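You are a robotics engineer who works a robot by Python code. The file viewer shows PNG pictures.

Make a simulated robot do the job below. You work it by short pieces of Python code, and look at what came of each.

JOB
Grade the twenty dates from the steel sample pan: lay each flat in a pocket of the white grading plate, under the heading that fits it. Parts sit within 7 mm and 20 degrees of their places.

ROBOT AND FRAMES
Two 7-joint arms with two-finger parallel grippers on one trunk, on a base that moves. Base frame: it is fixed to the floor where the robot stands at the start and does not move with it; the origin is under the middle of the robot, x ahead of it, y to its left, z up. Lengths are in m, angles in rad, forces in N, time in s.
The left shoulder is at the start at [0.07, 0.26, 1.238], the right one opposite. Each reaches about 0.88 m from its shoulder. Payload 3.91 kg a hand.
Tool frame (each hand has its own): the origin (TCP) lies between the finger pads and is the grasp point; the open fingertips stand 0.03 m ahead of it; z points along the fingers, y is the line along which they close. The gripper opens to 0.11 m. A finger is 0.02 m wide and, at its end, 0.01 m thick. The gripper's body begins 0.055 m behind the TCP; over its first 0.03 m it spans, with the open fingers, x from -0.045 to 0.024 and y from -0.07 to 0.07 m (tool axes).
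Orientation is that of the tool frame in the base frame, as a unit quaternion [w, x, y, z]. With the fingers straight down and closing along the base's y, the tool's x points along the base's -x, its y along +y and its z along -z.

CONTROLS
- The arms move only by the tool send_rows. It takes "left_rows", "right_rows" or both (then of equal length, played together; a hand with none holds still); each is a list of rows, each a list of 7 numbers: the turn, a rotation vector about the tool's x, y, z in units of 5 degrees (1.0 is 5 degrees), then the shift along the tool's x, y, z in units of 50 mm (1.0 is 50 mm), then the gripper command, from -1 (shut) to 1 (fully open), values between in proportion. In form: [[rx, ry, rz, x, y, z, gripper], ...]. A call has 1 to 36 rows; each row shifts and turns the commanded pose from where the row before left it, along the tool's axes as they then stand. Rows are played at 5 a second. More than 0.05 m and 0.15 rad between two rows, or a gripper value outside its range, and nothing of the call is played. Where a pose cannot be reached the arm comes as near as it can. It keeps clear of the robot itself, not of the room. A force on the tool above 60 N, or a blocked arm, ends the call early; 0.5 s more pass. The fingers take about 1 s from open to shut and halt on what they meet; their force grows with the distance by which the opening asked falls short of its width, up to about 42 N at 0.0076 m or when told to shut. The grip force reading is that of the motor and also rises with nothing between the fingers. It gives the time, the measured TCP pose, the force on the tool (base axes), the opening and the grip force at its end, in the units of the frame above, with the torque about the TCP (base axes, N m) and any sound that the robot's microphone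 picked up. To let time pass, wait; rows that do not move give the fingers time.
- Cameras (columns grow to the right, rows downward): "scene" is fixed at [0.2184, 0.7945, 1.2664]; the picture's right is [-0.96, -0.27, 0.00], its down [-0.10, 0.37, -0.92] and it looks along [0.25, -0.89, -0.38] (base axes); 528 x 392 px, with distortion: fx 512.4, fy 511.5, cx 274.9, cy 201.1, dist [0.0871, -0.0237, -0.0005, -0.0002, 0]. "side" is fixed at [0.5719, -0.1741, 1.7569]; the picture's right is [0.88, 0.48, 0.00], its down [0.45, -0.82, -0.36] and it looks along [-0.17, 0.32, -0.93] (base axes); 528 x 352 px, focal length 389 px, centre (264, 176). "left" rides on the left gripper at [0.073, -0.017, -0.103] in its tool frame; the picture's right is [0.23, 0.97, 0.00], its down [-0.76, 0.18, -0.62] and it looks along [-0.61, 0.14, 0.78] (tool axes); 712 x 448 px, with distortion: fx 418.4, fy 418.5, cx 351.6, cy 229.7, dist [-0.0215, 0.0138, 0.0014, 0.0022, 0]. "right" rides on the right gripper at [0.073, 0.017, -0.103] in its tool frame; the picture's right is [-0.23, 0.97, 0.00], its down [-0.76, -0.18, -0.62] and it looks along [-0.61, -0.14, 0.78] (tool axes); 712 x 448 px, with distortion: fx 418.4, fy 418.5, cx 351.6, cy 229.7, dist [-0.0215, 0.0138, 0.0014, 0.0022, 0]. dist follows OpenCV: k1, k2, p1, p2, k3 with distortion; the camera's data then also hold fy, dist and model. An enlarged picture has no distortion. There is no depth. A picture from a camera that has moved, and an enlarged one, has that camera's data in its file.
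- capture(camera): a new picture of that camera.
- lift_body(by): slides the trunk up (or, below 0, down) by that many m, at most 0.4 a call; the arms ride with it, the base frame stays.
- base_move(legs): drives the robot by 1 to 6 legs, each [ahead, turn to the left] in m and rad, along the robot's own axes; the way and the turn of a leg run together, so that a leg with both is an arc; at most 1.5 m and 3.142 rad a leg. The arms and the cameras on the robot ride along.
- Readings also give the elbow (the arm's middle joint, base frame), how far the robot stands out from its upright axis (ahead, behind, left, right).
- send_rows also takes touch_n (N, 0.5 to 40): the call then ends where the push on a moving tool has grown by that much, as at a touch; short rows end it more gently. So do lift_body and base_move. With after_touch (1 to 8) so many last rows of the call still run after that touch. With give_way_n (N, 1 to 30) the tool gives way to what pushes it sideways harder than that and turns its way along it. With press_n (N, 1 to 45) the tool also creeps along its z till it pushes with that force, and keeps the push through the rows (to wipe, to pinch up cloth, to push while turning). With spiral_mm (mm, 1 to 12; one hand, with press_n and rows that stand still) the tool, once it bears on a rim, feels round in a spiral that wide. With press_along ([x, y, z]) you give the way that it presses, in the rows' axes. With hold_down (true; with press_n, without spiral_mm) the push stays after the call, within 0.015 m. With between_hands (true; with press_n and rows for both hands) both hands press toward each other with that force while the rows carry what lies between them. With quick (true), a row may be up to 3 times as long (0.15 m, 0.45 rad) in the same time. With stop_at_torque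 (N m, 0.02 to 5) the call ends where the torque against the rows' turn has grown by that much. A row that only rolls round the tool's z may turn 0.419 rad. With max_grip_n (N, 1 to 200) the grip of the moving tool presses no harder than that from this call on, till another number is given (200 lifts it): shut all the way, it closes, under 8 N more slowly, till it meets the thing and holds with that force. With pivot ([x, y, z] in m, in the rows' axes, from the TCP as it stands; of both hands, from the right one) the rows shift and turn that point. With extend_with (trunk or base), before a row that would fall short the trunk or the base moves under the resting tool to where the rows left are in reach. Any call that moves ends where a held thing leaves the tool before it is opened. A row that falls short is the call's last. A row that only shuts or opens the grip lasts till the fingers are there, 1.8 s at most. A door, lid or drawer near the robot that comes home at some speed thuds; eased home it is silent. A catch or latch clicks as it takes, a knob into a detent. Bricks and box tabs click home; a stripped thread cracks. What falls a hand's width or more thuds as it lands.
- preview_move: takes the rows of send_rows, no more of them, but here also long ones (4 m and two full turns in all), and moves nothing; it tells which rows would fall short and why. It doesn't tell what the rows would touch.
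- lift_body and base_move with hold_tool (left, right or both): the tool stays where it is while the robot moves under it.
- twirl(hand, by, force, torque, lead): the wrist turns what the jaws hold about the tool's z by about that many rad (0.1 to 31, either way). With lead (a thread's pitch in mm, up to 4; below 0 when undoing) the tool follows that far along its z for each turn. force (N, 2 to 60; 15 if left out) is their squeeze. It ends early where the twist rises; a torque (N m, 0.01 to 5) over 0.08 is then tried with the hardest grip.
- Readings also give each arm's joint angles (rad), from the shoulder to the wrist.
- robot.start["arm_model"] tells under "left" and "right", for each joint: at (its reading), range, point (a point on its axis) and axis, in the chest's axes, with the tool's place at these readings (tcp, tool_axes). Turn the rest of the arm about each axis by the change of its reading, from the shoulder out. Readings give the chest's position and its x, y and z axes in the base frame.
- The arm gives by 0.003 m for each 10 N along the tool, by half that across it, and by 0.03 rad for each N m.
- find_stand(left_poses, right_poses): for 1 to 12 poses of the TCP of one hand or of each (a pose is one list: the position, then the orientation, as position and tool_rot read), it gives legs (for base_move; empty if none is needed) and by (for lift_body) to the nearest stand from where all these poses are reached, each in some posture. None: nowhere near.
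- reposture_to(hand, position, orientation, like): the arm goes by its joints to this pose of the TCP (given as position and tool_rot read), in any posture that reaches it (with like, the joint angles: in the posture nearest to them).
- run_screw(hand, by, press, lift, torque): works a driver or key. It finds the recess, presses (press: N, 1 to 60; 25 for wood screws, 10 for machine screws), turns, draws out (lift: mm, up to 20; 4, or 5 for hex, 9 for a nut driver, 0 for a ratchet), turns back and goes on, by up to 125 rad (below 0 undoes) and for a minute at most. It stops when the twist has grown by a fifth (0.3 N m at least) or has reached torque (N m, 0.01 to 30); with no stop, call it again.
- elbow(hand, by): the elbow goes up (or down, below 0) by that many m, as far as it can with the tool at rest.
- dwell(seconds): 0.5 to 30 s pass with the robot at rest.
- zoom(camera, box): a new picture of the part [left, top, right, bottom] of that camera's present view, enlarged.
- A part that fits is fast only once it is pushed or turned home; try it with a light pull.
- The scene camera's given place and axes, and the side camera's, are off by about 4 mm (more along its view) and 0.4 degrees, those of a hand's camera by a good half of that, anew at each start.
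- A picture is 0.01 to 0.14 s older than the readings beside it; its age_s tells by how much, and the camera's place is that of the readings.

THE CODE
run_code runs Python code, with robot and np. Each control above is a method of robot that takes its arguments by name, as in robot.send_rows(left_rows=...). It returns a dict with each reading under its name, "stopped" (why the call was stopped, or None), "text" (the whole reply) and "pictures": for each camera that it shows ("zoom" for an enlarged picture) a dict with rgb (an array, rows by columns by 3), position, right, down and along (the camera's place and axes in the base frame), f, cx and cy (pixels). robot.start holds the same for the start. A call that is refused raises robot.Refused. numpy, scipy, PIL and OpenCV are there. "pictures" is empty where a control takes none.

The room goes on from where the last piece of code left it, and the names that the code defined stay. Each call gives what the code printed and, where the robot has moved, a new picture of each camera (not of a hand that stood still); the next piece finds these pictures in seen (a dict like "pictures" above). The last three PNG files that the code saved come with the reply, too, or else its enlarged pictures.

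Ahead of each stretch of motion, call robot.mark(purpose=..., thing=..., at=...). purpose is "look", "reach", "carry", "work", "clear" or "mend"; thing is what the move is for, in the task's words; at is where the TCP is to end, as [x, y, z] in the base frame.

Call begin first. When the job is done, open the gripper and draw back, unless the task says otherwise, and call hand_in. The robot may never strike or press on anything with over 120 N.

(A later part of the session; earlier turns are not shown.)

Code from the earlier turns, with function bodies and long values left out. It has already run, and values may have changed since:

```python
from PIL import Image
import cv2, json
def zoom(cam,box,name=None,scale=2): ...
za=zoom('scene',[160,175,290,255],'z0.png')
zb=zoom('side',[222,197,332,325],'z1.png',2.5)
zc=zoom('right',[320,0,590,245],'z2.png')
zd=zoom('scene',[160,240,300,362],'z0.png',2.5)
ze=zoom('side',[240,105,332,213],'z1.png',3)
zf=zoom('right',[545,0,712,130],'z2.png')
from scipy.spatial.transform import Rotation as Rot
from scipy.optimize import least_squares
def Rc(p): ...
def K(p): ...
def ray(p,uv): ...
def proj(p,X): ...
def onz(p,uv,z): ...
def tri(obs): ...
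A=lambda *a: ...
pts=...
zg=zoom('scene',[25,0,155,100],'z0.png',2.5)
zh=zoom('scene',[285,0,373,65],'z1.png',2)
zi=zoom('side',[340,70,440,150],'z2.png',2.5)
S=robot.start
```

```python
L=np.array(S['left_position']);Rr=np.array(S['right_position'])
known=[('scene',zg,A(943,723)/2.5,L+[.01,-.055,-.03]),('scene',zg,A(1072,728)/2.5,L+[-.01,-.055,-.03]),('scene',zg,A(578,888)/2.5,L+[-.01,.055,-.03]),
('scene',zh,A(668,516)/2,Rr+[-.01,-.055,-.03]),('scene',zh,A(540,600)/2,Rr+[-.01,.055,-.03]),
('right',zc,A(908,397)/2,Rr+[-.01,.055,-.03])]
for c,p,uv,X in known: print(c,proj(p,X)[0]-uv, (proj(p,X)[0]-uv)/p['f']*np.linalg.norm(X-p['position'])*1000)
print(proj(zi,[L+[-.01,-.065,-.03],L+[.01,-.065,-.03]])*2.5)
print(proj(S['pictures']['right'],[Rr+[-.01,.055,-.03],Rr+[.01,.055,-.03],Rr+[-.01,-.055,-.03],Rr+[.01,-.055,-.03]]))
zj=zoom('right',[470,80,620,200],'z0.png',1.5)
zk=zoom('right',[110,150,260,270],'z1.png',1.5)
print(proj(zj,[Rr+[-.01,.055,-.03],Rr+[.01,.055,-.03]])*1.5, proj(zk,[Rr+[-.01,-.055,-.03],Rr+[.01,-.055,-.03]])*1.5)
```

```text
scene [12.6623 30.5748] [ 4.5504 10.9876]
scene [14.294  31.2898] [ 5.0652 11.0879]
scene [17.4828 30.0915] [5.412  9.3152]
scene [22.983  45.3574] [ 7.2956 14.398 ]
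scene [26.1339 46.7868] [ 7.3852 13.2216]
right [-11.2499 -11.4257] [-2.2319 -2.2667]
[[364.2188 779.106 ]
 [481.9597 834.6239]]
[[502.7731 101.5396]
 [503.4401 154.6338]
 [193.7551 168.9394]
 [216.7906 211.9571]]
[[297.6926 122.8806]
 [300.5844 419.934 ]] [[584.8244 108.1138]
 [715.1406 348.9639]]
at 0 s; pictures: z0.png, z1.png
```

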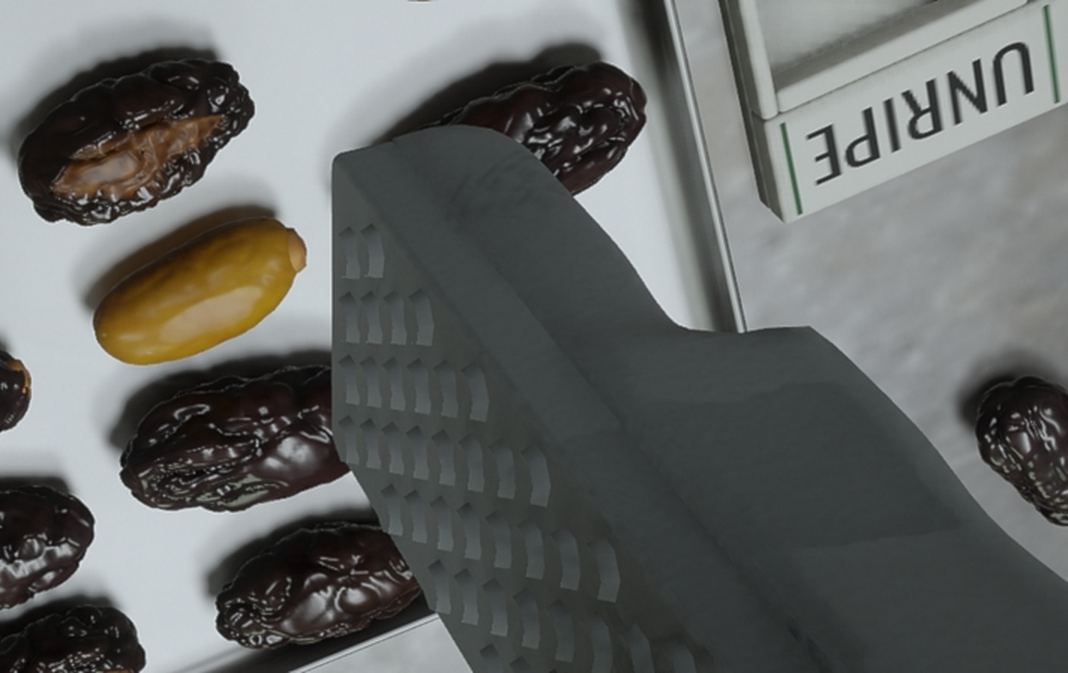

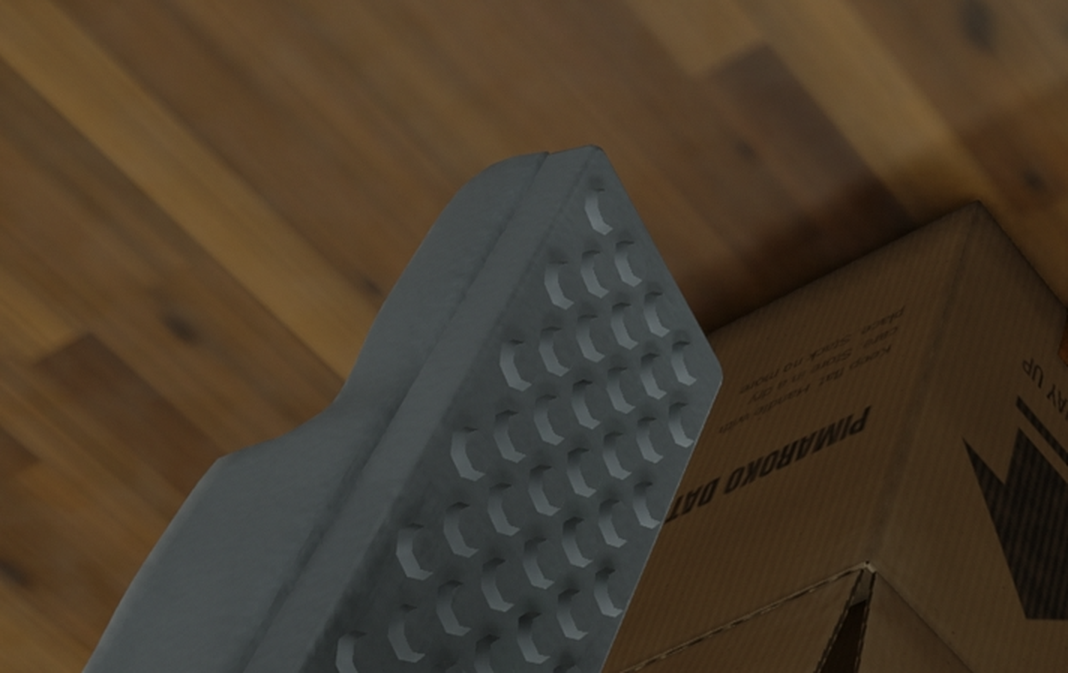

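```python
def q2R(q): return Rot.from_quat([q[1],q[2],q[3],q[0]]).as_matrix()
def R2q(R):
    q=Rot.from_matrix(R).as_quat(); return [q[3],q[0],q[1],q[2]]
def corr(p,c):
    R=Rc(p); q=dict(p); q['position']=np.array(p['position'])+R@c[:3]; R2=R@Rot.from_rotvec(c[3:]).as_matrix()
    q['right'],q['down'],q['along']=R2.T; return q
def camname(p):
    if np.allclose(p['position'],S['pictures']['scene']['position'],atol=1e-3): return 'scene'
    if np.allclose(p['position'],S['pictures']['side']['position'],atol=1e-3): return 'side'
    return 'right'
RL=q2R(S['left_tool_rot']);RR=q2R(S['right_tool_rot'])
# finger corner observations: (pic, uv, tcp, R, sx, sy, gap)
fing=[(zg,A(943,723)/2.5,L,RL,-1,-1,.11),(zg,A(1072,728)/2.5,L,RL,1,-1,.11),(zg,A(579,888)/2.5,L,RL,1,1,.11),
(zh,A(668,516)/2,Rr,RR,1,-1,.11),(zh,A(540,600)/2,Rr,RR,1,1,.11),
(zj,A(331,153)/1.5,Rr,RR,1,1,.11),(zj,A(334,448)/1.5,Rr,RR,-1,1,.11),(zk,A(599,142)/1.5,Rr,RR,1,-1,.11),(zk,A(725,378)/1.5,Rr,RR,-1,-1,.11)]
def BA(pts,fing,verbose=True):
    names=list(pts); X0=np.array([tri(pts[k])[0] for k in names])
    cams=['scene','side','right']
    def res(v):
        C={c:v[6*i:6*i+6] for i,c in enumerate(cams)}; tz,hw,dg=v[18:21]; X=v[21:].reshape(-1,3); r=[]
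        cache={}
        def cp(p):
            if id(p) not in cache: cache[id(p)]=corr(p,C[camname(p)])
            return cache[id(p)]
        for c in cams:
            s=0.55 if c=='right' else 1
            r+=list(C[c]/(s*A(.004,.004,.006,.007,.007,.007)))
        r+=[(tz-.03)/.003,(hw-.01)/.001,dg/.001]
        for k,x in zip(names,X):
            for p,uv in pts[k]:
                sg=.0003 if k[0]=='g' else .0008
                r+=list((proj(cp(p),x)[0]-uv)/p['f']*np.linalg.norm(x-p['position'])/sg)
        for p,uv,t,R,sx,sy,g in fing:
            x=t+R@A(sx*hw,sy*(g/2+dg),tz)
            r+=list((proj(cp(p),x)[0]-uv)/p['f']*np.linalg.norm(x-p['position'])/.0006)
        return np.array(r)
    s=least_squares(res,np.r_[np.zeros(18),.03,.01,0,X0.ravel()],x_scale=.001)
    v=s.x; C={c:v[6*i:6*i+6] for i,c in enumerate(cams)}
    sd=np.sqrt(np.diag(np.linalg.inv(s.jac.T@s.jac)))
    if verbose:
        print(C,v[18:21],sd[18:24],'rms',np.sqrt(np.mean(s.fun**2)),'max',np.abs(s.fun).max())
        for k,x in zip(names,v[21:].reshape(-1,3)): print(k,x)
    return C,dict(zip(names,v[21:].reshape(-1,3))),v[18:21]
C,XX,FG=BA(pts,fing)
```

```text
{'scene': array([ 0.002 ,  0.0023, -0.0045, -0.0111,  0.0044,  0.0025]), 'side': array([ 0.0012, -0.0011, -0.0004,  0.0011,  0.0015,  0.0021]), 'right': array([-0.0015, -0.0012, -0.0012, -0.0008,  0.0001,  0.0024])} [0.0287 0.0098 0.0007] [0.0019 0.0003 0.0005 0.0009 0.0012 0.0022] rms 0.40209384075415844 max 1.5820029643826774
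g5o [0.5386 0.1116 0.8645]
g5i [0.5187 0.106  0.8645]
g4o [0.5264 0.1562 0.8646]
g4i [0.5065 0.1507 0.8645]
g3o [0.5131 0.2048 0.8645]
g3i [0.4932 0.1994 0.8645]
g2o [0.5028 0.2428 0.8645]
g2i [0.483  0.2372 0.8644]
g1o [0.4901 0.2894 0.8644]
g1i [0.4701 0.2837 0.8643]
stain [0.3974 0.3394 0.8528]
y12 [0.4667 0.0493 0.8657]
y23 [ 0.5277 -0.0036  0.8658]
y31 [ 0.4714 -0.0787  0.8661]
y43 [ 0.5582 -0.1168  0.8666]
s11 [0.4407 0.0339 0.8642]
s42 [ 0.5227 -0.1262  0.8645]
tcorner [ 0.4621 -0.1918  0.8755]
at 0 s; pictures: none, as the robot has not moved
```

```python
d=XX['g1o']+XX['g1i']-XX['g5o']-XX['g5i']; TH=np.arctan2(d[1],d[0])-np.pi/2; print(np.degrees(TH))
U=A(np.cos(TH),np.sin(TH),0);V=A(-np.sin(TH),np.cos(TH),0);Z=A(0,0,1)
def W(u,v,z): return u*U+v*V+z*Z
def T(X): X=np.array(X); return np.stack([X@U,X@V,X@Z],-1)
def cc(p): return corr(p,C[camname(p)])
def rect(ps,u0,u1,v0,v1,z,res=.00025):
    us=np.arange(u0,u1,res);vs=np.arange(v1,v0,-res); uu,vv=np.meshgrid(us,vs)
    X=uu.reshape(-1,1)*U+vv.reshape(-1,1)*V+z*Z
    acc=np.zeros(uu.shape+(3,));ws=np.zeros(uu.shape)
    for p in ps:
        m=proj(cc(p),X).reshape(uu.shape+(2,)).astype(np.float32)-.5
        h,w=p['rgb'].shape[:2]
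        wt=np.clip(np.minimum(np.minimum(m[...,0],w-1-m[...,0]),np.minimum(m[...,1],h-1-m[...,1])),0,30)
        acc+=cv2.remap(p['rgb'],m[...,0],m[...,1],cv2.INTER_CUBIC)*wt[...,None];ws+=wt
    return (acc/np.maximum(ws,1e-6)[...,None]).astype(np.uint8)
def grid(im,u0,u1,v0,v1,res=.00025,step=.02):
    im=im.copy()
    for u in np.arange(np.ceil(u0/step)*step,u1,step):
        x=int(round((u-u0)/res)); cv2.line(im,(x,0),(x,8),(255,0,0),1); cv2.putText(im,f'{u*1000:.0f}',(x-12,22),0,.45,(255,0,0),1)
        for v in np.arange(np.ceil(v0/step)*step,v1,step):
            y=int(round((v1-v)/res)); cv2.drawMarker(im,(x,y),(255,0,0),cv2.MARKER_CROSS,5,1)
    for v in np.arange(np.ceil(v0/step)*step,v1,step):
        y=int(round((v1-v)/res)); cv2.putText(im,f'{v*1000:.0f}',(2,y+4),0,.45,(255,0,0),1)
    return im
for k in XX: print(k,T(XX[k]))
sidez=[zoom('side',[x,y,x+88,y+59]) for x in (210,260) for y in range(100,300,38)]
print(len(sidez))
B1=(.41,.66,-.31,-.04)
Image.fromarray(grid(rect(sidez,*B1,.866),*B1)).save('z0.png')
B2=(.39,.58,-.05,.23)
Image.fromarray(grid(rect(sidez,*B2,.8645),*B2)).save('z1.png')
Image.fromarray(grid(rect([zd],*B2,.8645),*B2)).save('z2.png')
```

```text
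15.260878323338792
g5o [ 0.549  -0.0341  0.8645]
g5i [ 0.5283 -0.0342  0.8645]
g4o [0.5489 0.0122 0.8646]
g4i [0.5283 0.0121 0.8645]
g3o [0.5489 0.0626 0.8645]
g3i [0.5283 0.0626 0.8645]
g2o [0.5489 0.1019 0.8645]
g2i [0.5284 0.1017 0.8644]
g1o [0.549  0.1501 0.8644]
g1i [0.5282 0.15   0.8643]
stain [0.4728 0.2229 0.8528]
y12 [ 0.4633 -0.0752  0.8657]
y23 [ 0.5082 -0.1424  0.8658]
y31 [ 0.434  -0.2     0.8661]
y43 [ 0.5078 -0.2596  0.8666]
s11 [ 0.4341 -0.0832  0.8642]
s42 [ 0.4711 -0.2594  0.8645]
tcorner [ 0.3954 -0.3067  0.8755]
12
at 0 s; pictures: z0.png, z1.png, z2.png
```

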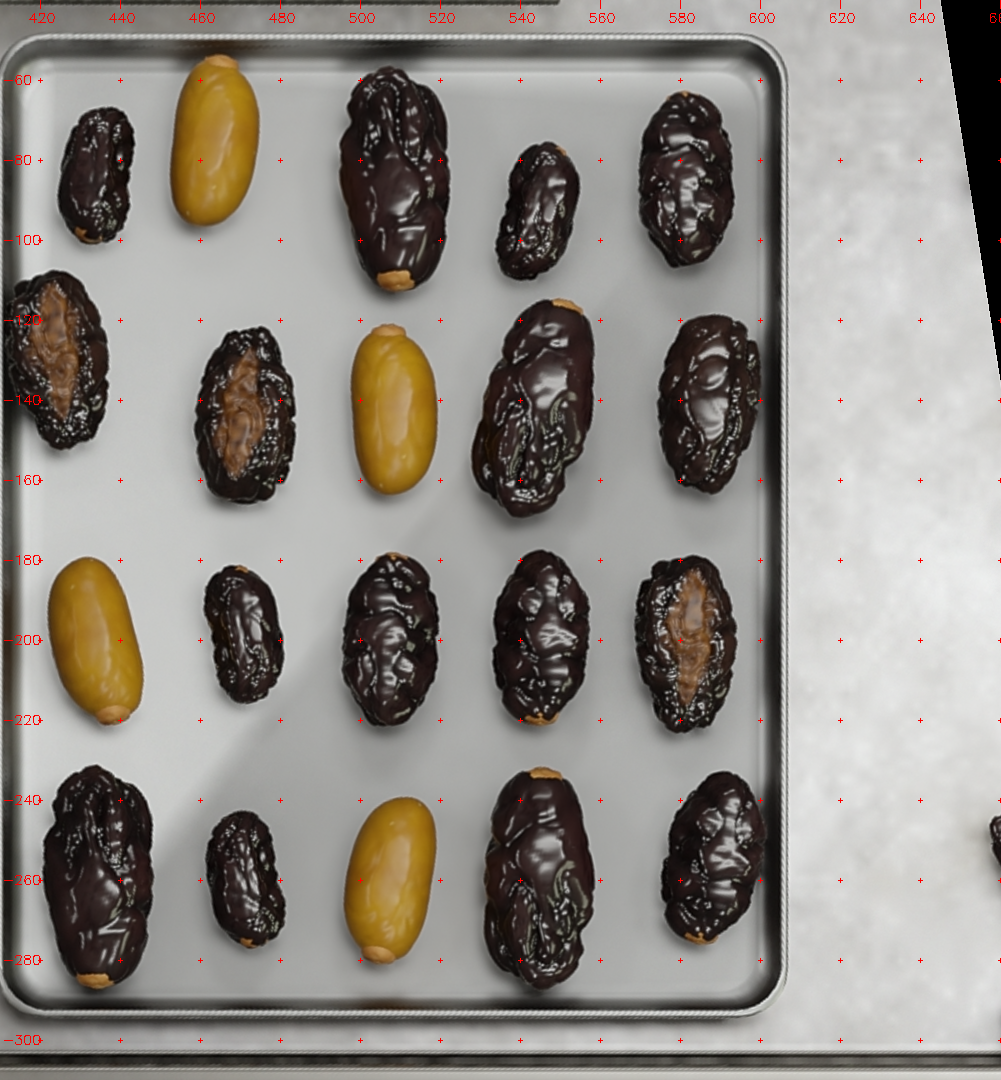

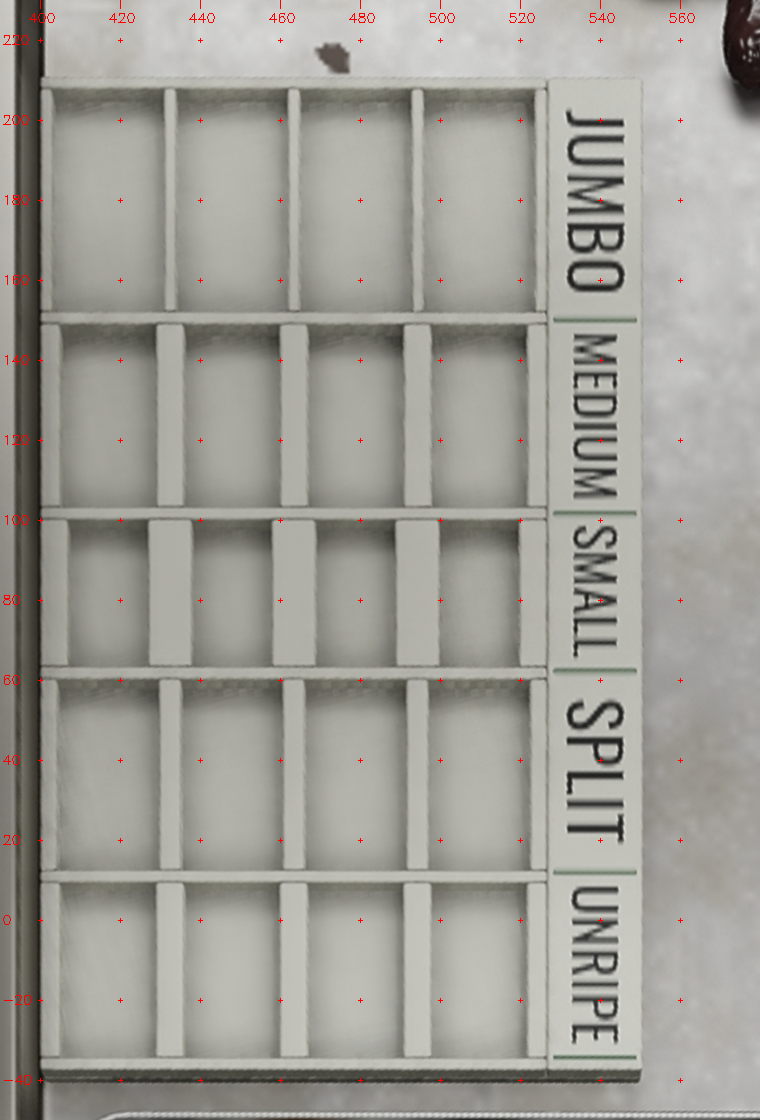

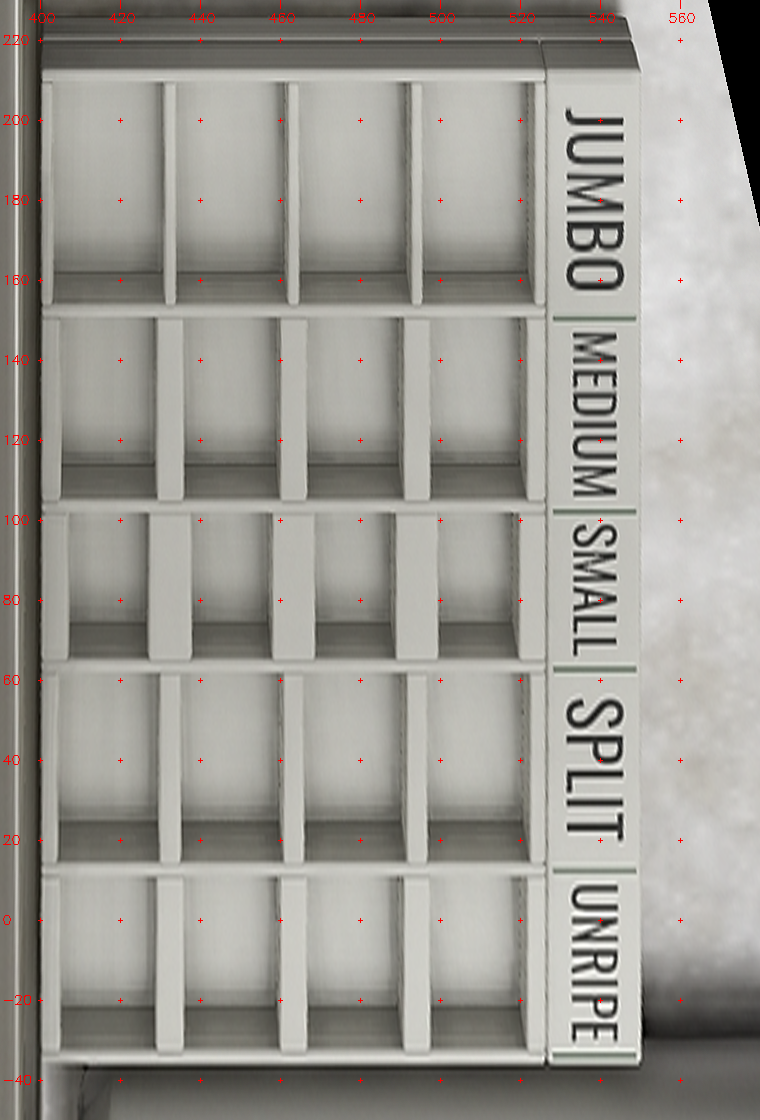

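```python
def line_h(obs):
    # edge running along U: solve v,z from rays
    Aa=[];b=[]
    for p,uv in obs:
        q=cc(p); o=T(q['position']); d=T(ray(q,uv)[0]); n=A(d[2],-d[1]); n/=np.linalg.norm(n); Aa.append(n); b.append(n@o[1:])
    return np.linalg.lstsq(np.array(Aa),np.array(b),rcond=None)[0]
print('rim near plate',line_h([(za,A(400,611)/2),(zb,A(800,97)/2.5)]))
print('rim far',line_h([(za,A(700,175)/2),(zb,A(600,818)/2.5)]))
B1=(.38,.63,-.32,-.03)
for i,ps in enumerate([sidez,[zc],[za]]):
    Image.fromarray(grid(rect(ps,*B1,.868),*B1)).save(f'z{i}.png')
# plate front face heights
def onv(p,uv,v):
    q=cc(p); o=T(q['position']); d=T(ray(q,uv)[0]); return o+d*(v-o[1])/d[1]
for y in (849,884,909): print(onv(zd,A(700,y)/2.5,.2112))
for y in (617,646): print(onv(zd,A(850,y)/2.5,.1524))
for y in (612,662): print('pan',onv(za,A(200,y)/2,-.048))
```

```text
rim near plate [-0.0498  0.8677]
rim far [-0.2935  0.8678]
[0.4669 0.2112 0.8639]
[0.4671 0.2112 0.8574]
[0.4672 0.2112 0.8527]
[0.4468 0.1524 0.8633]
[0.4469 0.1524 0.8576]
pan [ 0.5695 -0.048   0.8685]
pan [ 0.5703 -0.048   0.8569]
at 0 s; pictures: z0.png, z1.png, z2.png
```

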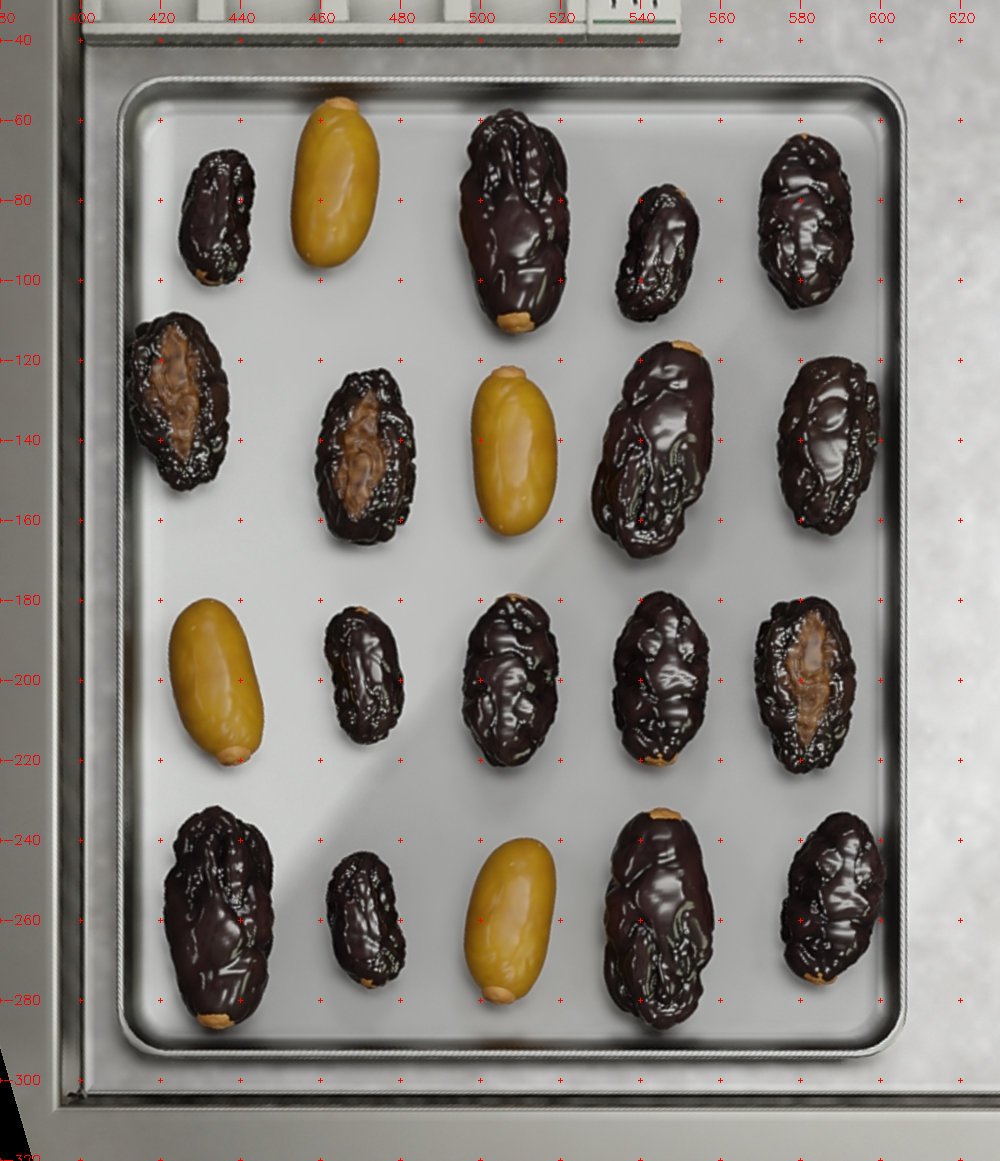

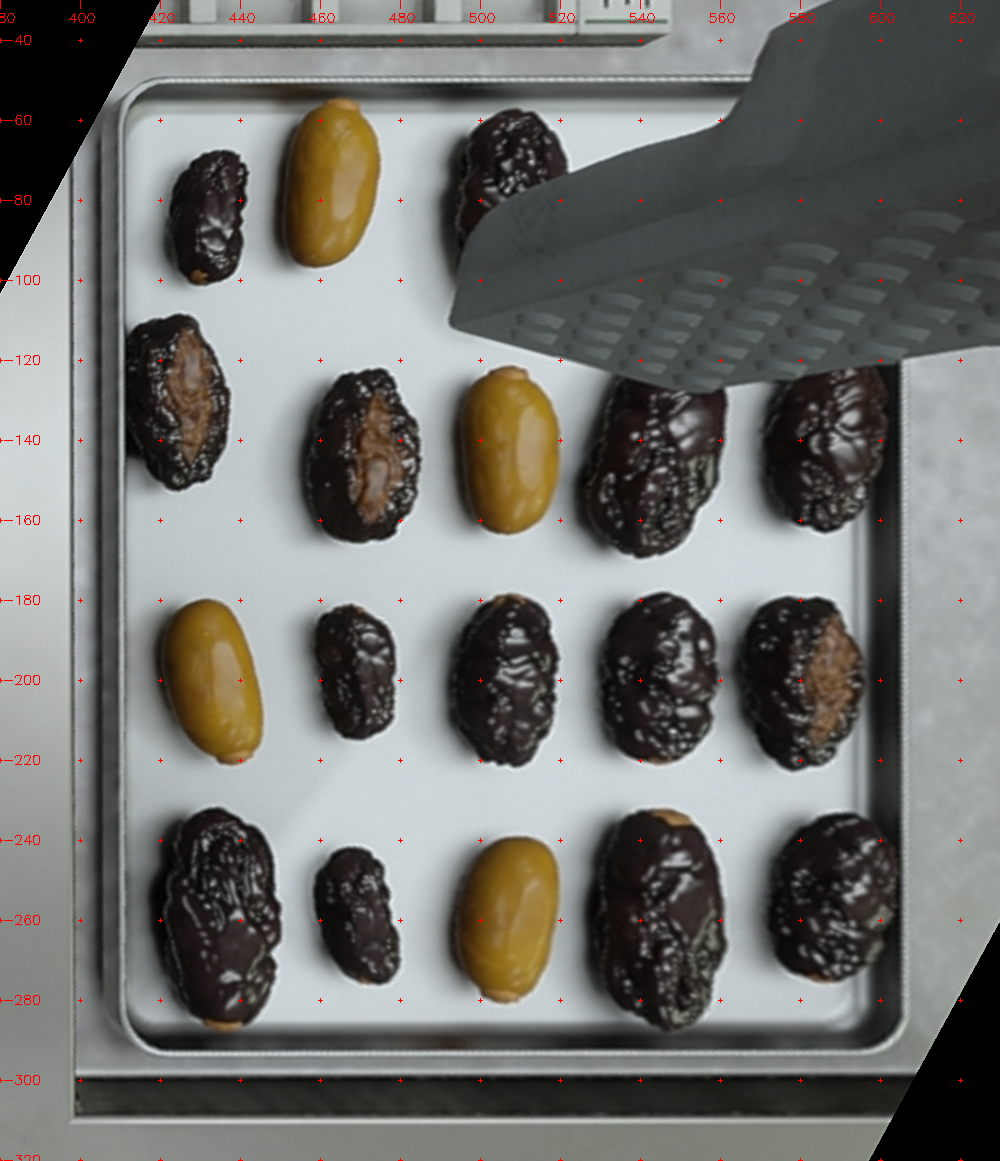

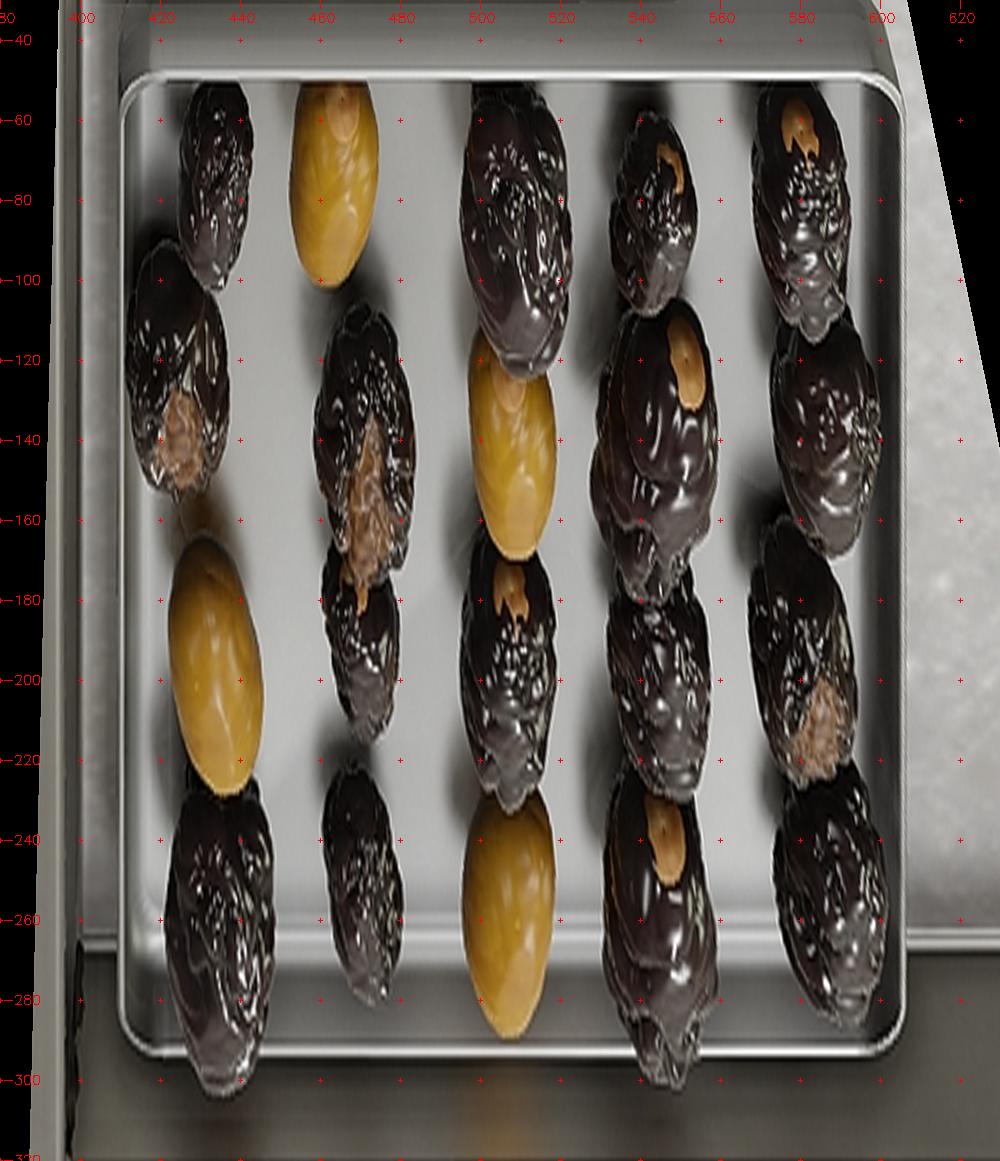

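```python
from scipy import ndimage as ndi
def seg(im,B,res=.00025):
    f=im.astype(float); lum=f.mean(2); sat=(f[...,0]-f[...,2])
    m=((lum<62)|(sat>35))&(im.sum(2)>0)
    m=cv2.morphologyEx(m.astype(np.uint8),cv2.MORPH_CLOSE,cv2.getStructuringElement(cv2.MORPH_ELLIPSE,(9,9)))
    lab,n=ndi.label(m==0)
    for i in range(1,n+1):
        if (lab==i).sum()<6000: m[lab==i]=1
    m=cv2.morphologyEx(m,cv2.MORPH_OPEN,cv2.getStructuringElement(cv2.MORPH_ELLIPSE,(31,31)))
    out=[]
    for c in cv2.findContours(m,cv2.RETR_EXTERNAL,cv2.CHAIN_APPROX_NONE)[0]:
        a=cv2.contourArea(c)*res*res*1e6
        if not 300<a<1600: continue
        h=cv2.convexHull(c); M=cv2.moments(h)
        cu=B[0]+M['m10']/M['m00']*res; cv_=B[3]-M['m01']/M['m00']*res
        ang=-.5*np.arctan2(2*M['mu11'],M['mu20']-M['mu02']); yaw=(ang%np.pi)-np.pi/2
        P=np.c_[B[0]+h[:,0,0]*res,B[3]-h[:,0,1]*res]
        el=A(-np.sin(yaw),np.cos(yaw));ew=A(np.cos(yaw),np.sin(yaw))
        out.append(dict(u=cu,v=cv_,yaw=yaw,L=np.ptp(P@el),Wd=np.ptp(P@ew),P=P,h=h))
    return out
B1=(.38,.63,-.32,-.03)
nom={'s11':(434,-84),'y12':(463,-75),'j13':(508,-85),'s14':(544,-93),'m15':(581,-85),'p21':(424,-130),'p22':(471,-144),'y23':(508,-142),'j24':(543,-142),'p25':(587,-141),
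'y31':(434,-200),'s32':(471,-199),'m33':(507,-200),'m34':(545,-200),'p35':(581,-201),'j41':(434,-259),'s42':(471,-260),'y43':(507,-260),'j44':(545,-259),'m45':(588,-254)}
im=rect(sidez,*B1,.866); ds=seg(im,B1)
im2=rect([zc],*B1,.866); ds2=seg(im2,B1)
D={}
cs=T(cc(sidez[0])['position']); cr=T(cc(zc)['position'])
for k,(u,v) in nom.items():
    d=min(ds,key=lambda d:np.hypot(d['u']*1e3-u,d['v']*1e3-v)); D[k]=d
    e=min(ds2,key=lambda d:np.hypot(d['u']*1e3-u,d['v']*1e3-v))
    s1=(d['u']-cs[0])/(cs[2]-.866); s2=(e['u']-cr[0])/(cr[2]-.866); z=.866+(e['u']-d['u'])/(s2-s1)
    print(k,'%.1f %.1f yaw %.1f L %.1f W %.1f z %.4f  W2 %.1f'%(d['u']*1e3,d['v']*1e3,np.degrees(d['yaw']),d['L']*1e3,d['Wd']*1e3,z,e['Wd']*1e3))
    cv2.polylines(im,[d['h']],True,(0,255,0),1)
Image.fromarray(grid(im,*B1)).save('z0.png')
def ontoolx(p,uv,x,t,R):
    q=cc(p); o=R.T@(q['position']-t); d=R.T@ray(q,uv)[0]; return o+d*(x-o[0])/d[0]
for uv in [(335,153),(393,141),(440,127),(480,127),(520,145),(575,196),(630,265),(680,326),(745,332),(808,326),(900,415)]:
    print(ontoolx(zj,A(*uv)/1.5,.0093,Rr,RR)*1000)
for uv in [(597,145),(548,153),(510,157),(470,180),(430,240),(380,315),(335,403),(270,441),(220,458)]:
    print(ontoolx(zk,A(*uv)/1.5,.0093,Rr,RR)*1000)
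```

```text
s11 434.2 -83.8 yaw -7.2 L 34.1 W 17.8 z 0.8624  W2 19.6
y12 463.4 -73.9 yaw -4.5 L 46.5 W 21.3 z 0.8643  W2 25.3
j13 508.8 -84.6 yaw 2.7 L 56.5 W 27.1 z 0.8598  W2 23.9
s14 544.2 -93.0 yaw -13.9 L 35.0 W 18.0 z 0.7933  W2 23.9
m15 581.4 -84.8 yaw -0.6 L 43.5 W 23.1 z 0.8782  W2 38.1
p21 423.5 -129.6 yaw 7.5 L 44.2 W 27.5 z 0.8652  W2 29.6
p22 471.3 -144.5 yaw -2.2 L 43.9 W 24.9 z 0.8647  W2 29.8
y23 508.3 -142.5 yaw 2.7 L 42.6 W 21.1 z 0.8650  W2 26.8
j24 543.9 -142.1 yaw -13.2 L 55.7 W 27.4 z 0.8648  W2 34.0
p25 588.8 -139.9 yaw -10.9 L 44.0 W 30.8 z 0.8676  W2 38.1
y31 433.8 -200.2 yaw 13.1 L 42.3 W 21.0 z 0.8649  W2 24.8
s32 470.8 -198.3 yaw 9.0 L 34.2 W 18.0 z 0.8633  W2 20.4
m33 507.6 -199.9 yaw -3.6 L 43.4 W 23.6 z 0.8645  W2 26.9
m34 545.0 -199.7 yaw -3.3 L 43.5 W 23.7 z 0.8665  W2 30.0
p35 581.3 -200.4 yaw 1.7 L 43.9 W 25.0 z 0.8720  W2 41.5
j41 434.7 -259.3 yaw 0.9 L 57.2 W 27.3 z 0.8653  W2 32.7
s42 471.1 -259.9 yaw 8.8 L 33.8 W 18.0 z 0.8637  W2 18.7
y43 507.6 -259.8 yaw -9.8 L 42.5 W 21.2 z 0.8659  W2 26.5
j44 544.3 -260.1 yaw -0.7 L 56.5 W 27.3 z 0.8668  W2 34.8
m45 589.6 -254.2 yaw -19.2 L 43.0 W 29.0 z 0.8683  W2 37.4
[ 9.3    56.2507 30.0875]
[ 9.3    59.5646 30.0213]
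[ 9.3    62.4086 30.5181]
[ 9.3    64.3184 29.4128]
[ 9.3    65.4253 26.0953]
[ 9.3    65.7883 18.7458]
[ 9.3    65.4223 10.1643]
[ 9.3    65.1843  3.2638]
[ 9.3    67.5336  1.5182]
[ 9.3    70.199   0.9241]
[ 9.3    70.2821 -8.0818]
[  9.3    -56.2512  29.4274]
[  9.3    -59.8917  29.7954]
[  9.3    -62.8532  30.4036]
[  9.3    -65.0148  28.3313]
[  9.3    -65.2232  21.2598]
[  9.3    -65.4636  13.101 ]
[  9.3    -64.7181   4.075 ]
[  9.3    -67.7085   1.4066]
[  9.3    -70.5502   0.6703]
at 0 s; pictures: z0.png
```

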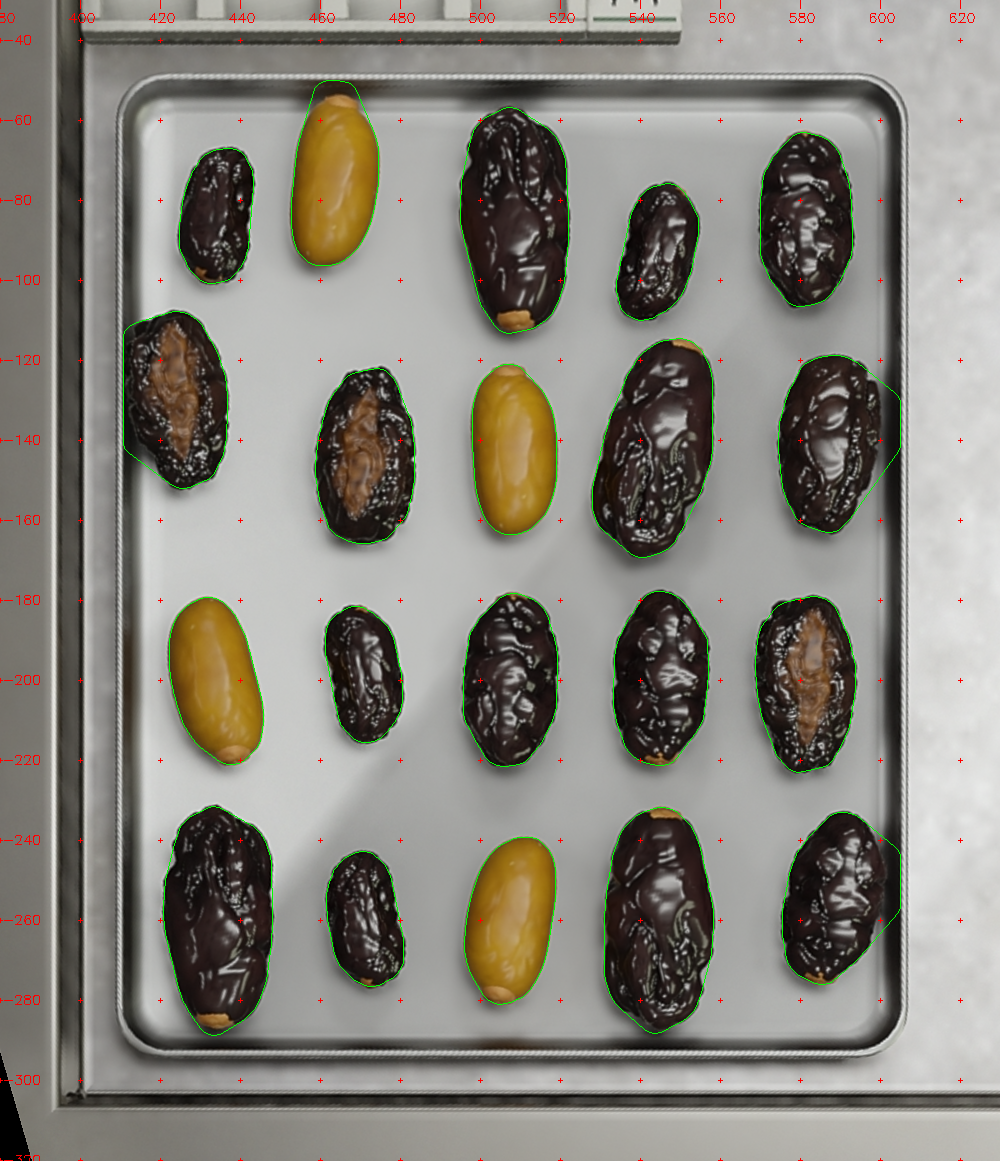

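```python
SZ={'j':(56,27.2,23.4),'m':(43.5,23.6,21),'s':(34,18,16.2),'p':(44,25,20),'y':(42.5,21.1,20.4)}
FLOOR=855.2;PF=857.6;PT=863.8
DT={k:dict(u=d['u']*1e3,v=d['v']*1e3,yaw=np.degrees(d['yaw']),z=FLOOR+SZ[k[0]][2]/2) for k,d in D.items()}
DT['y12'].update(u=463.5,v=-75.3,yaw=-6.5);DT['p21'].update(u=424.4,v=-129.8,yaw=5);DT['p25'].update(u=586.8,v=-140.6,yaw=-4);DT['m45'].update(u=588,v=-254.3,yaw=-12)
DT['j41'].update(v=-259.0);DT['j44'].update(v=-259.7)
ROWV={'j':180.5,'m':126.5,'s':82.1,'p':36.7,'y':-12.1};COLU=[417,448,479,510]
PK={'j':(56,28),'m':(46,24.2),'s':(36.8,20.4),'p':(48,26),'y':(44,24.3)}
def cloud(k,d):
    L_,W_,H_=SZ[k[0]]; t=np.sin(np.linspace(-np.pi/2,np.pi/2,41))[:,None]; a=np.linspace(0,2*np.pi,48,endpoint=False)[None]
    r=(1-abs(t)**2.5)**(1/2.3); P=np.stack([r*np.cos(a)*W_/2,t*L_/2+0*a,r*np.sin(a)*H_/2],-1).reshape(-1,3)
    return Rot.from_euler('z',d['yaw'],degrees=True).apply(P)+[d['u'],d['v'],d['z']]
def mg(a,b,c): return np.stack(np.meshgrid(a,b,c),-1).reshape(-1,3)
env={}
pw=[]
for ins,z in [(-1.5,868.2),(0,868.2),(.5,864),(1.5,860),(3,857),(5,855.5)]:
    pw+=[mg([411+ins,604.5-ins],np.arange(-293,-50,1.),[z]),mg(np.arange(411,605,1.),[-50.5-ins,-292.5+ins],[z])]
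env['panwall']=np.vstack(pw); env['floor']=mg(np.arange(412,604,1.5),np.arange(-292,-50,1.5),[FLOOR])
env['rim']=np.vstack([mg(np.arange(380,400.6,1.),np.arange(-300,230,2.),[877]),mg([400.5],np.arange(-300,230,2.),np.arange(860,877,1.))])
pl=mg(np.arange(400.5,550,.75),np.arange(-37,211.5,.75),[PT])
for r in ROWV:
    for cu in COLU: pl[(abs(pl[:,0]-cu)<PK[r][1]/2)&(abs(pl[:,1]-ROWV[r])<PK[r][0]/2),2]=PF
env['plate']=pl
def toolR(mode,yaw,tilt=0):
    # table axes. tilt>0: hand's top leans to the +closing axis side (finger on the - side is higher)
    R0=np.array([[-1,0,0],[0,1,0],[0,0,-1.]]).T if mode=='e' else np.array([[0,1,0],[1,0,0],[0,0,-1.]]).T
    return Rot.from_euler('z',yaw,degrees=True).as_matrix()@R0@Rot.from_euler('x',tilt,degrees=True).as_matrix()
def fsdf(P,tip,R,gap):
    q=(P-tip)@R; x=abs(q[:,0])-10; y=abs(q[:,1])-gap/2; z=q[:,2]
    yy=abs(y-5.1)-5.1; r=np.where(y>5.1,2.,0.)
    a=yy+r;b=z+r; d2=np.hypot(np.maximum(a,0),np.maximum(b,0))+np.minimum(np.maximum(a,b),0)-r
    return np.hypot(np.maximum(d2,0),np.maximum(x,0))+np.minimum(np.maximum(d2,x),0)
def clear(tip,R,gaps,state,me,n=4):
    o={}
    for k,P in list(env.items())+[(k,cloud(k,d)) for k,d in state.items() if k!=me and np.hypot(d['u']-tip[0],d['v']-tip[1])<80]:
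        P=P[(abs(P[:,0]-tip[0])<55)&(abs(P[:,1]-tip[1])<55)]
        if len(P): o[k]=round(float(min(fsdf(P,tip,R,g).min() for g in gaps)),1)
    return dict(sorted(o.items(),key=lambda x:x[1])[:n])
def pickpose(k,mode,tilt=0,g=4,extra=4,ox=0,oy=0,dyaw=0,state=None):
    d=(state or DT)[k]; R=toolR(mode,d['yaw']+dyaw,tilt); w=SZ[k[0]][0 if mode=='e' else 1]
    return A(d['u'],d['v'],d['z'])+R@A(ox,oy,g),R,w+extra,w
st={k:dict(d) for k,d in DT.items()}
plan=[('p22','e',0,0,0,0),('m33','e',0,0,0,0),('p25','e',0,0,1,0),('m15','e',0,0,1,0),('p35','e',0,3,2,0),('m45','e',0,3,2,0),('m34','w',0,0,3,14),('y12','w',14,0,0,20),('s11','w',0,0,0,15),('p21','e',0,-2,3,0),
('s14','w',0,0,1,0),('s32','w',0,0,2,0),('s42','w',0,0,3,0),('j24','w',12,0,0,20),('j13','w',0,0,1,19),('j44','w',12,0,2,19),('j41','w',14,0,3,17),('y23','w',0,0,1,12),('y31','w',14,0,2,12),('y43','w',0,0,3,12)]
for k,mode,tilt,ox,col,pt in plan:
    g=4 if mode=='e' else 3.5
    tip,R,gap,w=pickpose(k,mode,tilt,g,3,ox,state=st); c1=clear(tip,R,[gap,w],st,k,3)
    st[k]=dict(u=COLU[col],v=ROWV[k[0]],yaw=0,z=PF+SZ[k[0]][2]/2)
    for drop in np.arange(0,16,.5):
        tip,R,gap,w=pickpose(k,mode,pt,g,2.5,ox,state=st); c2=clear(tip+[0,0,drop],R,[gap,w],st,k,3)
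        if min(c2.values())>=.8: break
    print(k,mode,c1,'| drop',drop,c2)
MT=np.array([U,V,Z]).T
def topose(tip,R): return MT@(tip-R@A(0,0,30))/1000, MT@R
def row(p0,R0,p1,R1,g): return list(Rot.from_matrix(R0.T@R1).as_rotvec()/np.radians(5))+list(R0.T@(p1-p0)/.05)+[g]
seq=[(A(471,-144,861),toolR('e',-2)),(A(417,37,865),toolR('e',0)),(A(417,126,865),toolR('e',0)),(A(588,-254,861),toolR('e',-12)),(A(510,126,870),toolR('w',0,15)),(A(417,-12,870),toolR('w',0,20)),(A(417,180,870),toolR('w',0,20)),(A(510,180,870),toolR('w',0,18)),(A(434,-259,862),toolR('w',0,15))]
p0,R0=Rr,RR;rows=[]
for t,R in seq:
    p1,R1=topose(t,R); rows.append(row(p0,R0,p1,R1,0)); p0,R0=p1,R1
print(robot.preview_move(right_rows=rows)['text'])
```

```text
p22 e {'s32': 3.2, 'floor': 6.0, 'y12': 14.0} | drop 1.0 {'plate': 0.8, 'rim': 6.5}
m33 e {'y23': 2.7, 'y43': 5.1, 'floor': 6.5} | drop 0.5 {'plate': 0.8, 'rim': 6.5}
p25 e {'m15': -0.2, 'panwall': 4.2, 'p35': 4.4} | drop 1.0 {'plate': 0.8, 'p22': 12.9, 'rim': 37.5}
m15 e {'panwall': 0.3, 'floor': 6.5, 'j24': 13.6} | drop 0.5 {'plate': 0.8, 'm33': 13.3, 'rim': 37.5}
p35 e {'m45': -0.9, 'floor': 6.0, 'panwall': 11.8} | drop 1.0 {'plate': 0.8, 'p25': 10.2, 'p22': 39.1}
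m45 e {'panwall': 2.2, 'floor': 6.5, 'j44': 13.6} | drop 0.5 {'plate': 0.8, 'm15': 10.7, 'm33': 39.7}
m34 w {'floor': 7.0, 'j24': 20.0, 'j44': 23.4} | drop 6.0 {'m45': 0.8, 'plate': 1.7, 'm15': 28.4}
y12 w {'s11': -0.8, 'floor': 1.8, 'j13': 7.7} | drop 8.0 {'rim': 1.2, 'plate': 1.8, 'p22': 18.1}
s11 w {'panwall': 0.7, 'floor': 4.6, 'rim': 12.0} | drop 11.5 {'rim': 1.1, 'plate': 5.2, 'm33': 14.1}
p21 e {'panwall': 1.7, 'floor': 6.0, 'rim': 13.0} | drop 1.0 {'plate': 0.8, 'p35': 14.6, 'p25': 43.9}
s14 w {'j13': -0.2, 'floor': 4.6, 'j24': 9.8} | drop 2.5 {'plate': 0.9, 's11': 1.6, 'm15': 14.3}
s32 w {'floor': 4.6, 'y31': 5.4, 'j41': 24.2} | drop 2.5 {'plate': 0.9, 's14': 1.6, 'm45': 14.3}
s42 w {'j41': 1.1, 'y43': 3.2, 'floor': 4.6} | drop 2.5 {'plate': 0.9, 's32': 1.6, 'm34': 14.3}
j24 w {'y23': -0.4, 'floor': 3.4, 'j13': 17.0} | drop 6.5 {'rim': 1.2, 'plate': 2.1, 'm15': 22.9}
j13 w {'floor': 8.2, 'panwall': 19.7, 'y23': 27.9} | drop 6.5 {'j24': 1.1, 'plate': 2.3, 'm45': 22.9}
j44 w {'y43': 1.3, 'floor': 3.4, 'panwall': 17.8} | drop 6.5 {'j13': 1.1, 'plate': 2.4, 'm34': 22.9}
j41 w {'panwall': 0.9, 'floor': 2.6, 'rim': 9.1} | drop 7.0 {'j44': 0.8, 'plate': 2.3, 'm34': 24.3}
y23 w {'floor': 6.7} | drop 4.5 {'y12': 0.9, 'plate': 1.0, 'p35': 18.2}
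y31 w {'panwall': -0.6, 'floor': 1.8, 'rim': 9.7} | drop 4.5 {'y23': 0.9, 'plate': 1.0, 'p21': 18.2}
y43 w {'floor': 6.7, 'panwall': 15.7} | drop 4.5 {'plate': 0.9, 'y31': 0.9, 'p21': 18.3}
right hand would fall short: row 1, 2, 3, 4, 5, 6, 7, 8, 9 (row 1: joint 3, 7 at its end (1 is at the shoulder); short by 0.024 m and 0.017 rad; another posture of the arm reaches the last pose; with extend_with the robot looks for a place from which the rows are in reach)
at 0 s; pictures: scene, side
```

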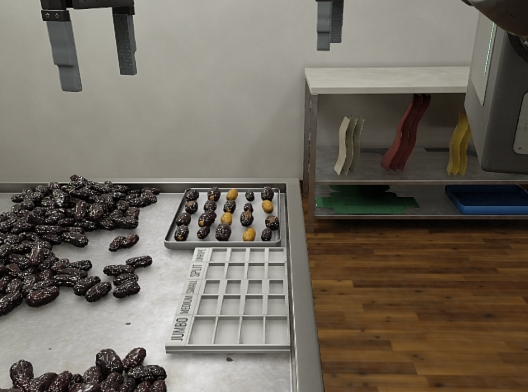

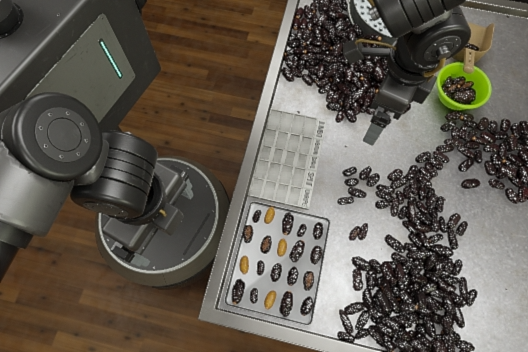

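```python
def prev(seq,hand,p0,R0):
    rows=[]
    for t,R in seq:
        p1,R1=topose(t,R); rows.append(row(p0,R0,p1,R1,0)); p0,R0=p1,R1
    r=robot.preview_move(**{hand+'_rows':rows}); print(hand,r['text']); return r
def mk(e):
    return [(A(471,-144,920),toolR('e',e-2+3)),(A(471,-144,861),toolR('e',e-2)),(A(417,37,865),toolR('e',e)),(A(417,126,865),toolR('e',e)),(A(588,-254,861),toolR('e',e-12)),(A(510,126,870),toolR('w',0,15)),(A(417,-12,870),toolR('w',0,20)),(A(417,180,870),toolR('w',0,20)),(A(510,180,870),toolR('w',0,18)),(A(510,100,920),toolR('w',0,18)),(A(434,-259,862),toolR('w',0,15))]
r=prev(mk(180),'right',Rr,RR)
r=prev(mk(0),'left',L,RL)
print(r.keys())
```

```text
right right hand would fall short: row 4, 5, 6, 7, 8, 9, 10, 11 (row 4: joint 2, 5 at its end (1 is at the shoulder); short by 0.084 m and 0.0 rad; another posture of the arm reaches the last pose; with extend_with the robot looks for a place from which the rows are in reach)
left left hand would fall short: row 1, 2, 3, 4, 5, 6, 11 (row 1: joint 5, 7 at its end (1 is at the shoulder); short by 0.189 m and 0.157 rad; no clear posture reaches the last pose from here; it does with the base 0.1 m ahead and 0.0 to the left; it does with the tool turned by [0.07, -0.244, 0.0] rad about the base axes; with extend_with the robot looks for a place from which the rows are in reach)
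dict_keys(['stopped', 'text', 'left hand would fall short', 'pictures'])
at 0 s; pictures: scene, side
```

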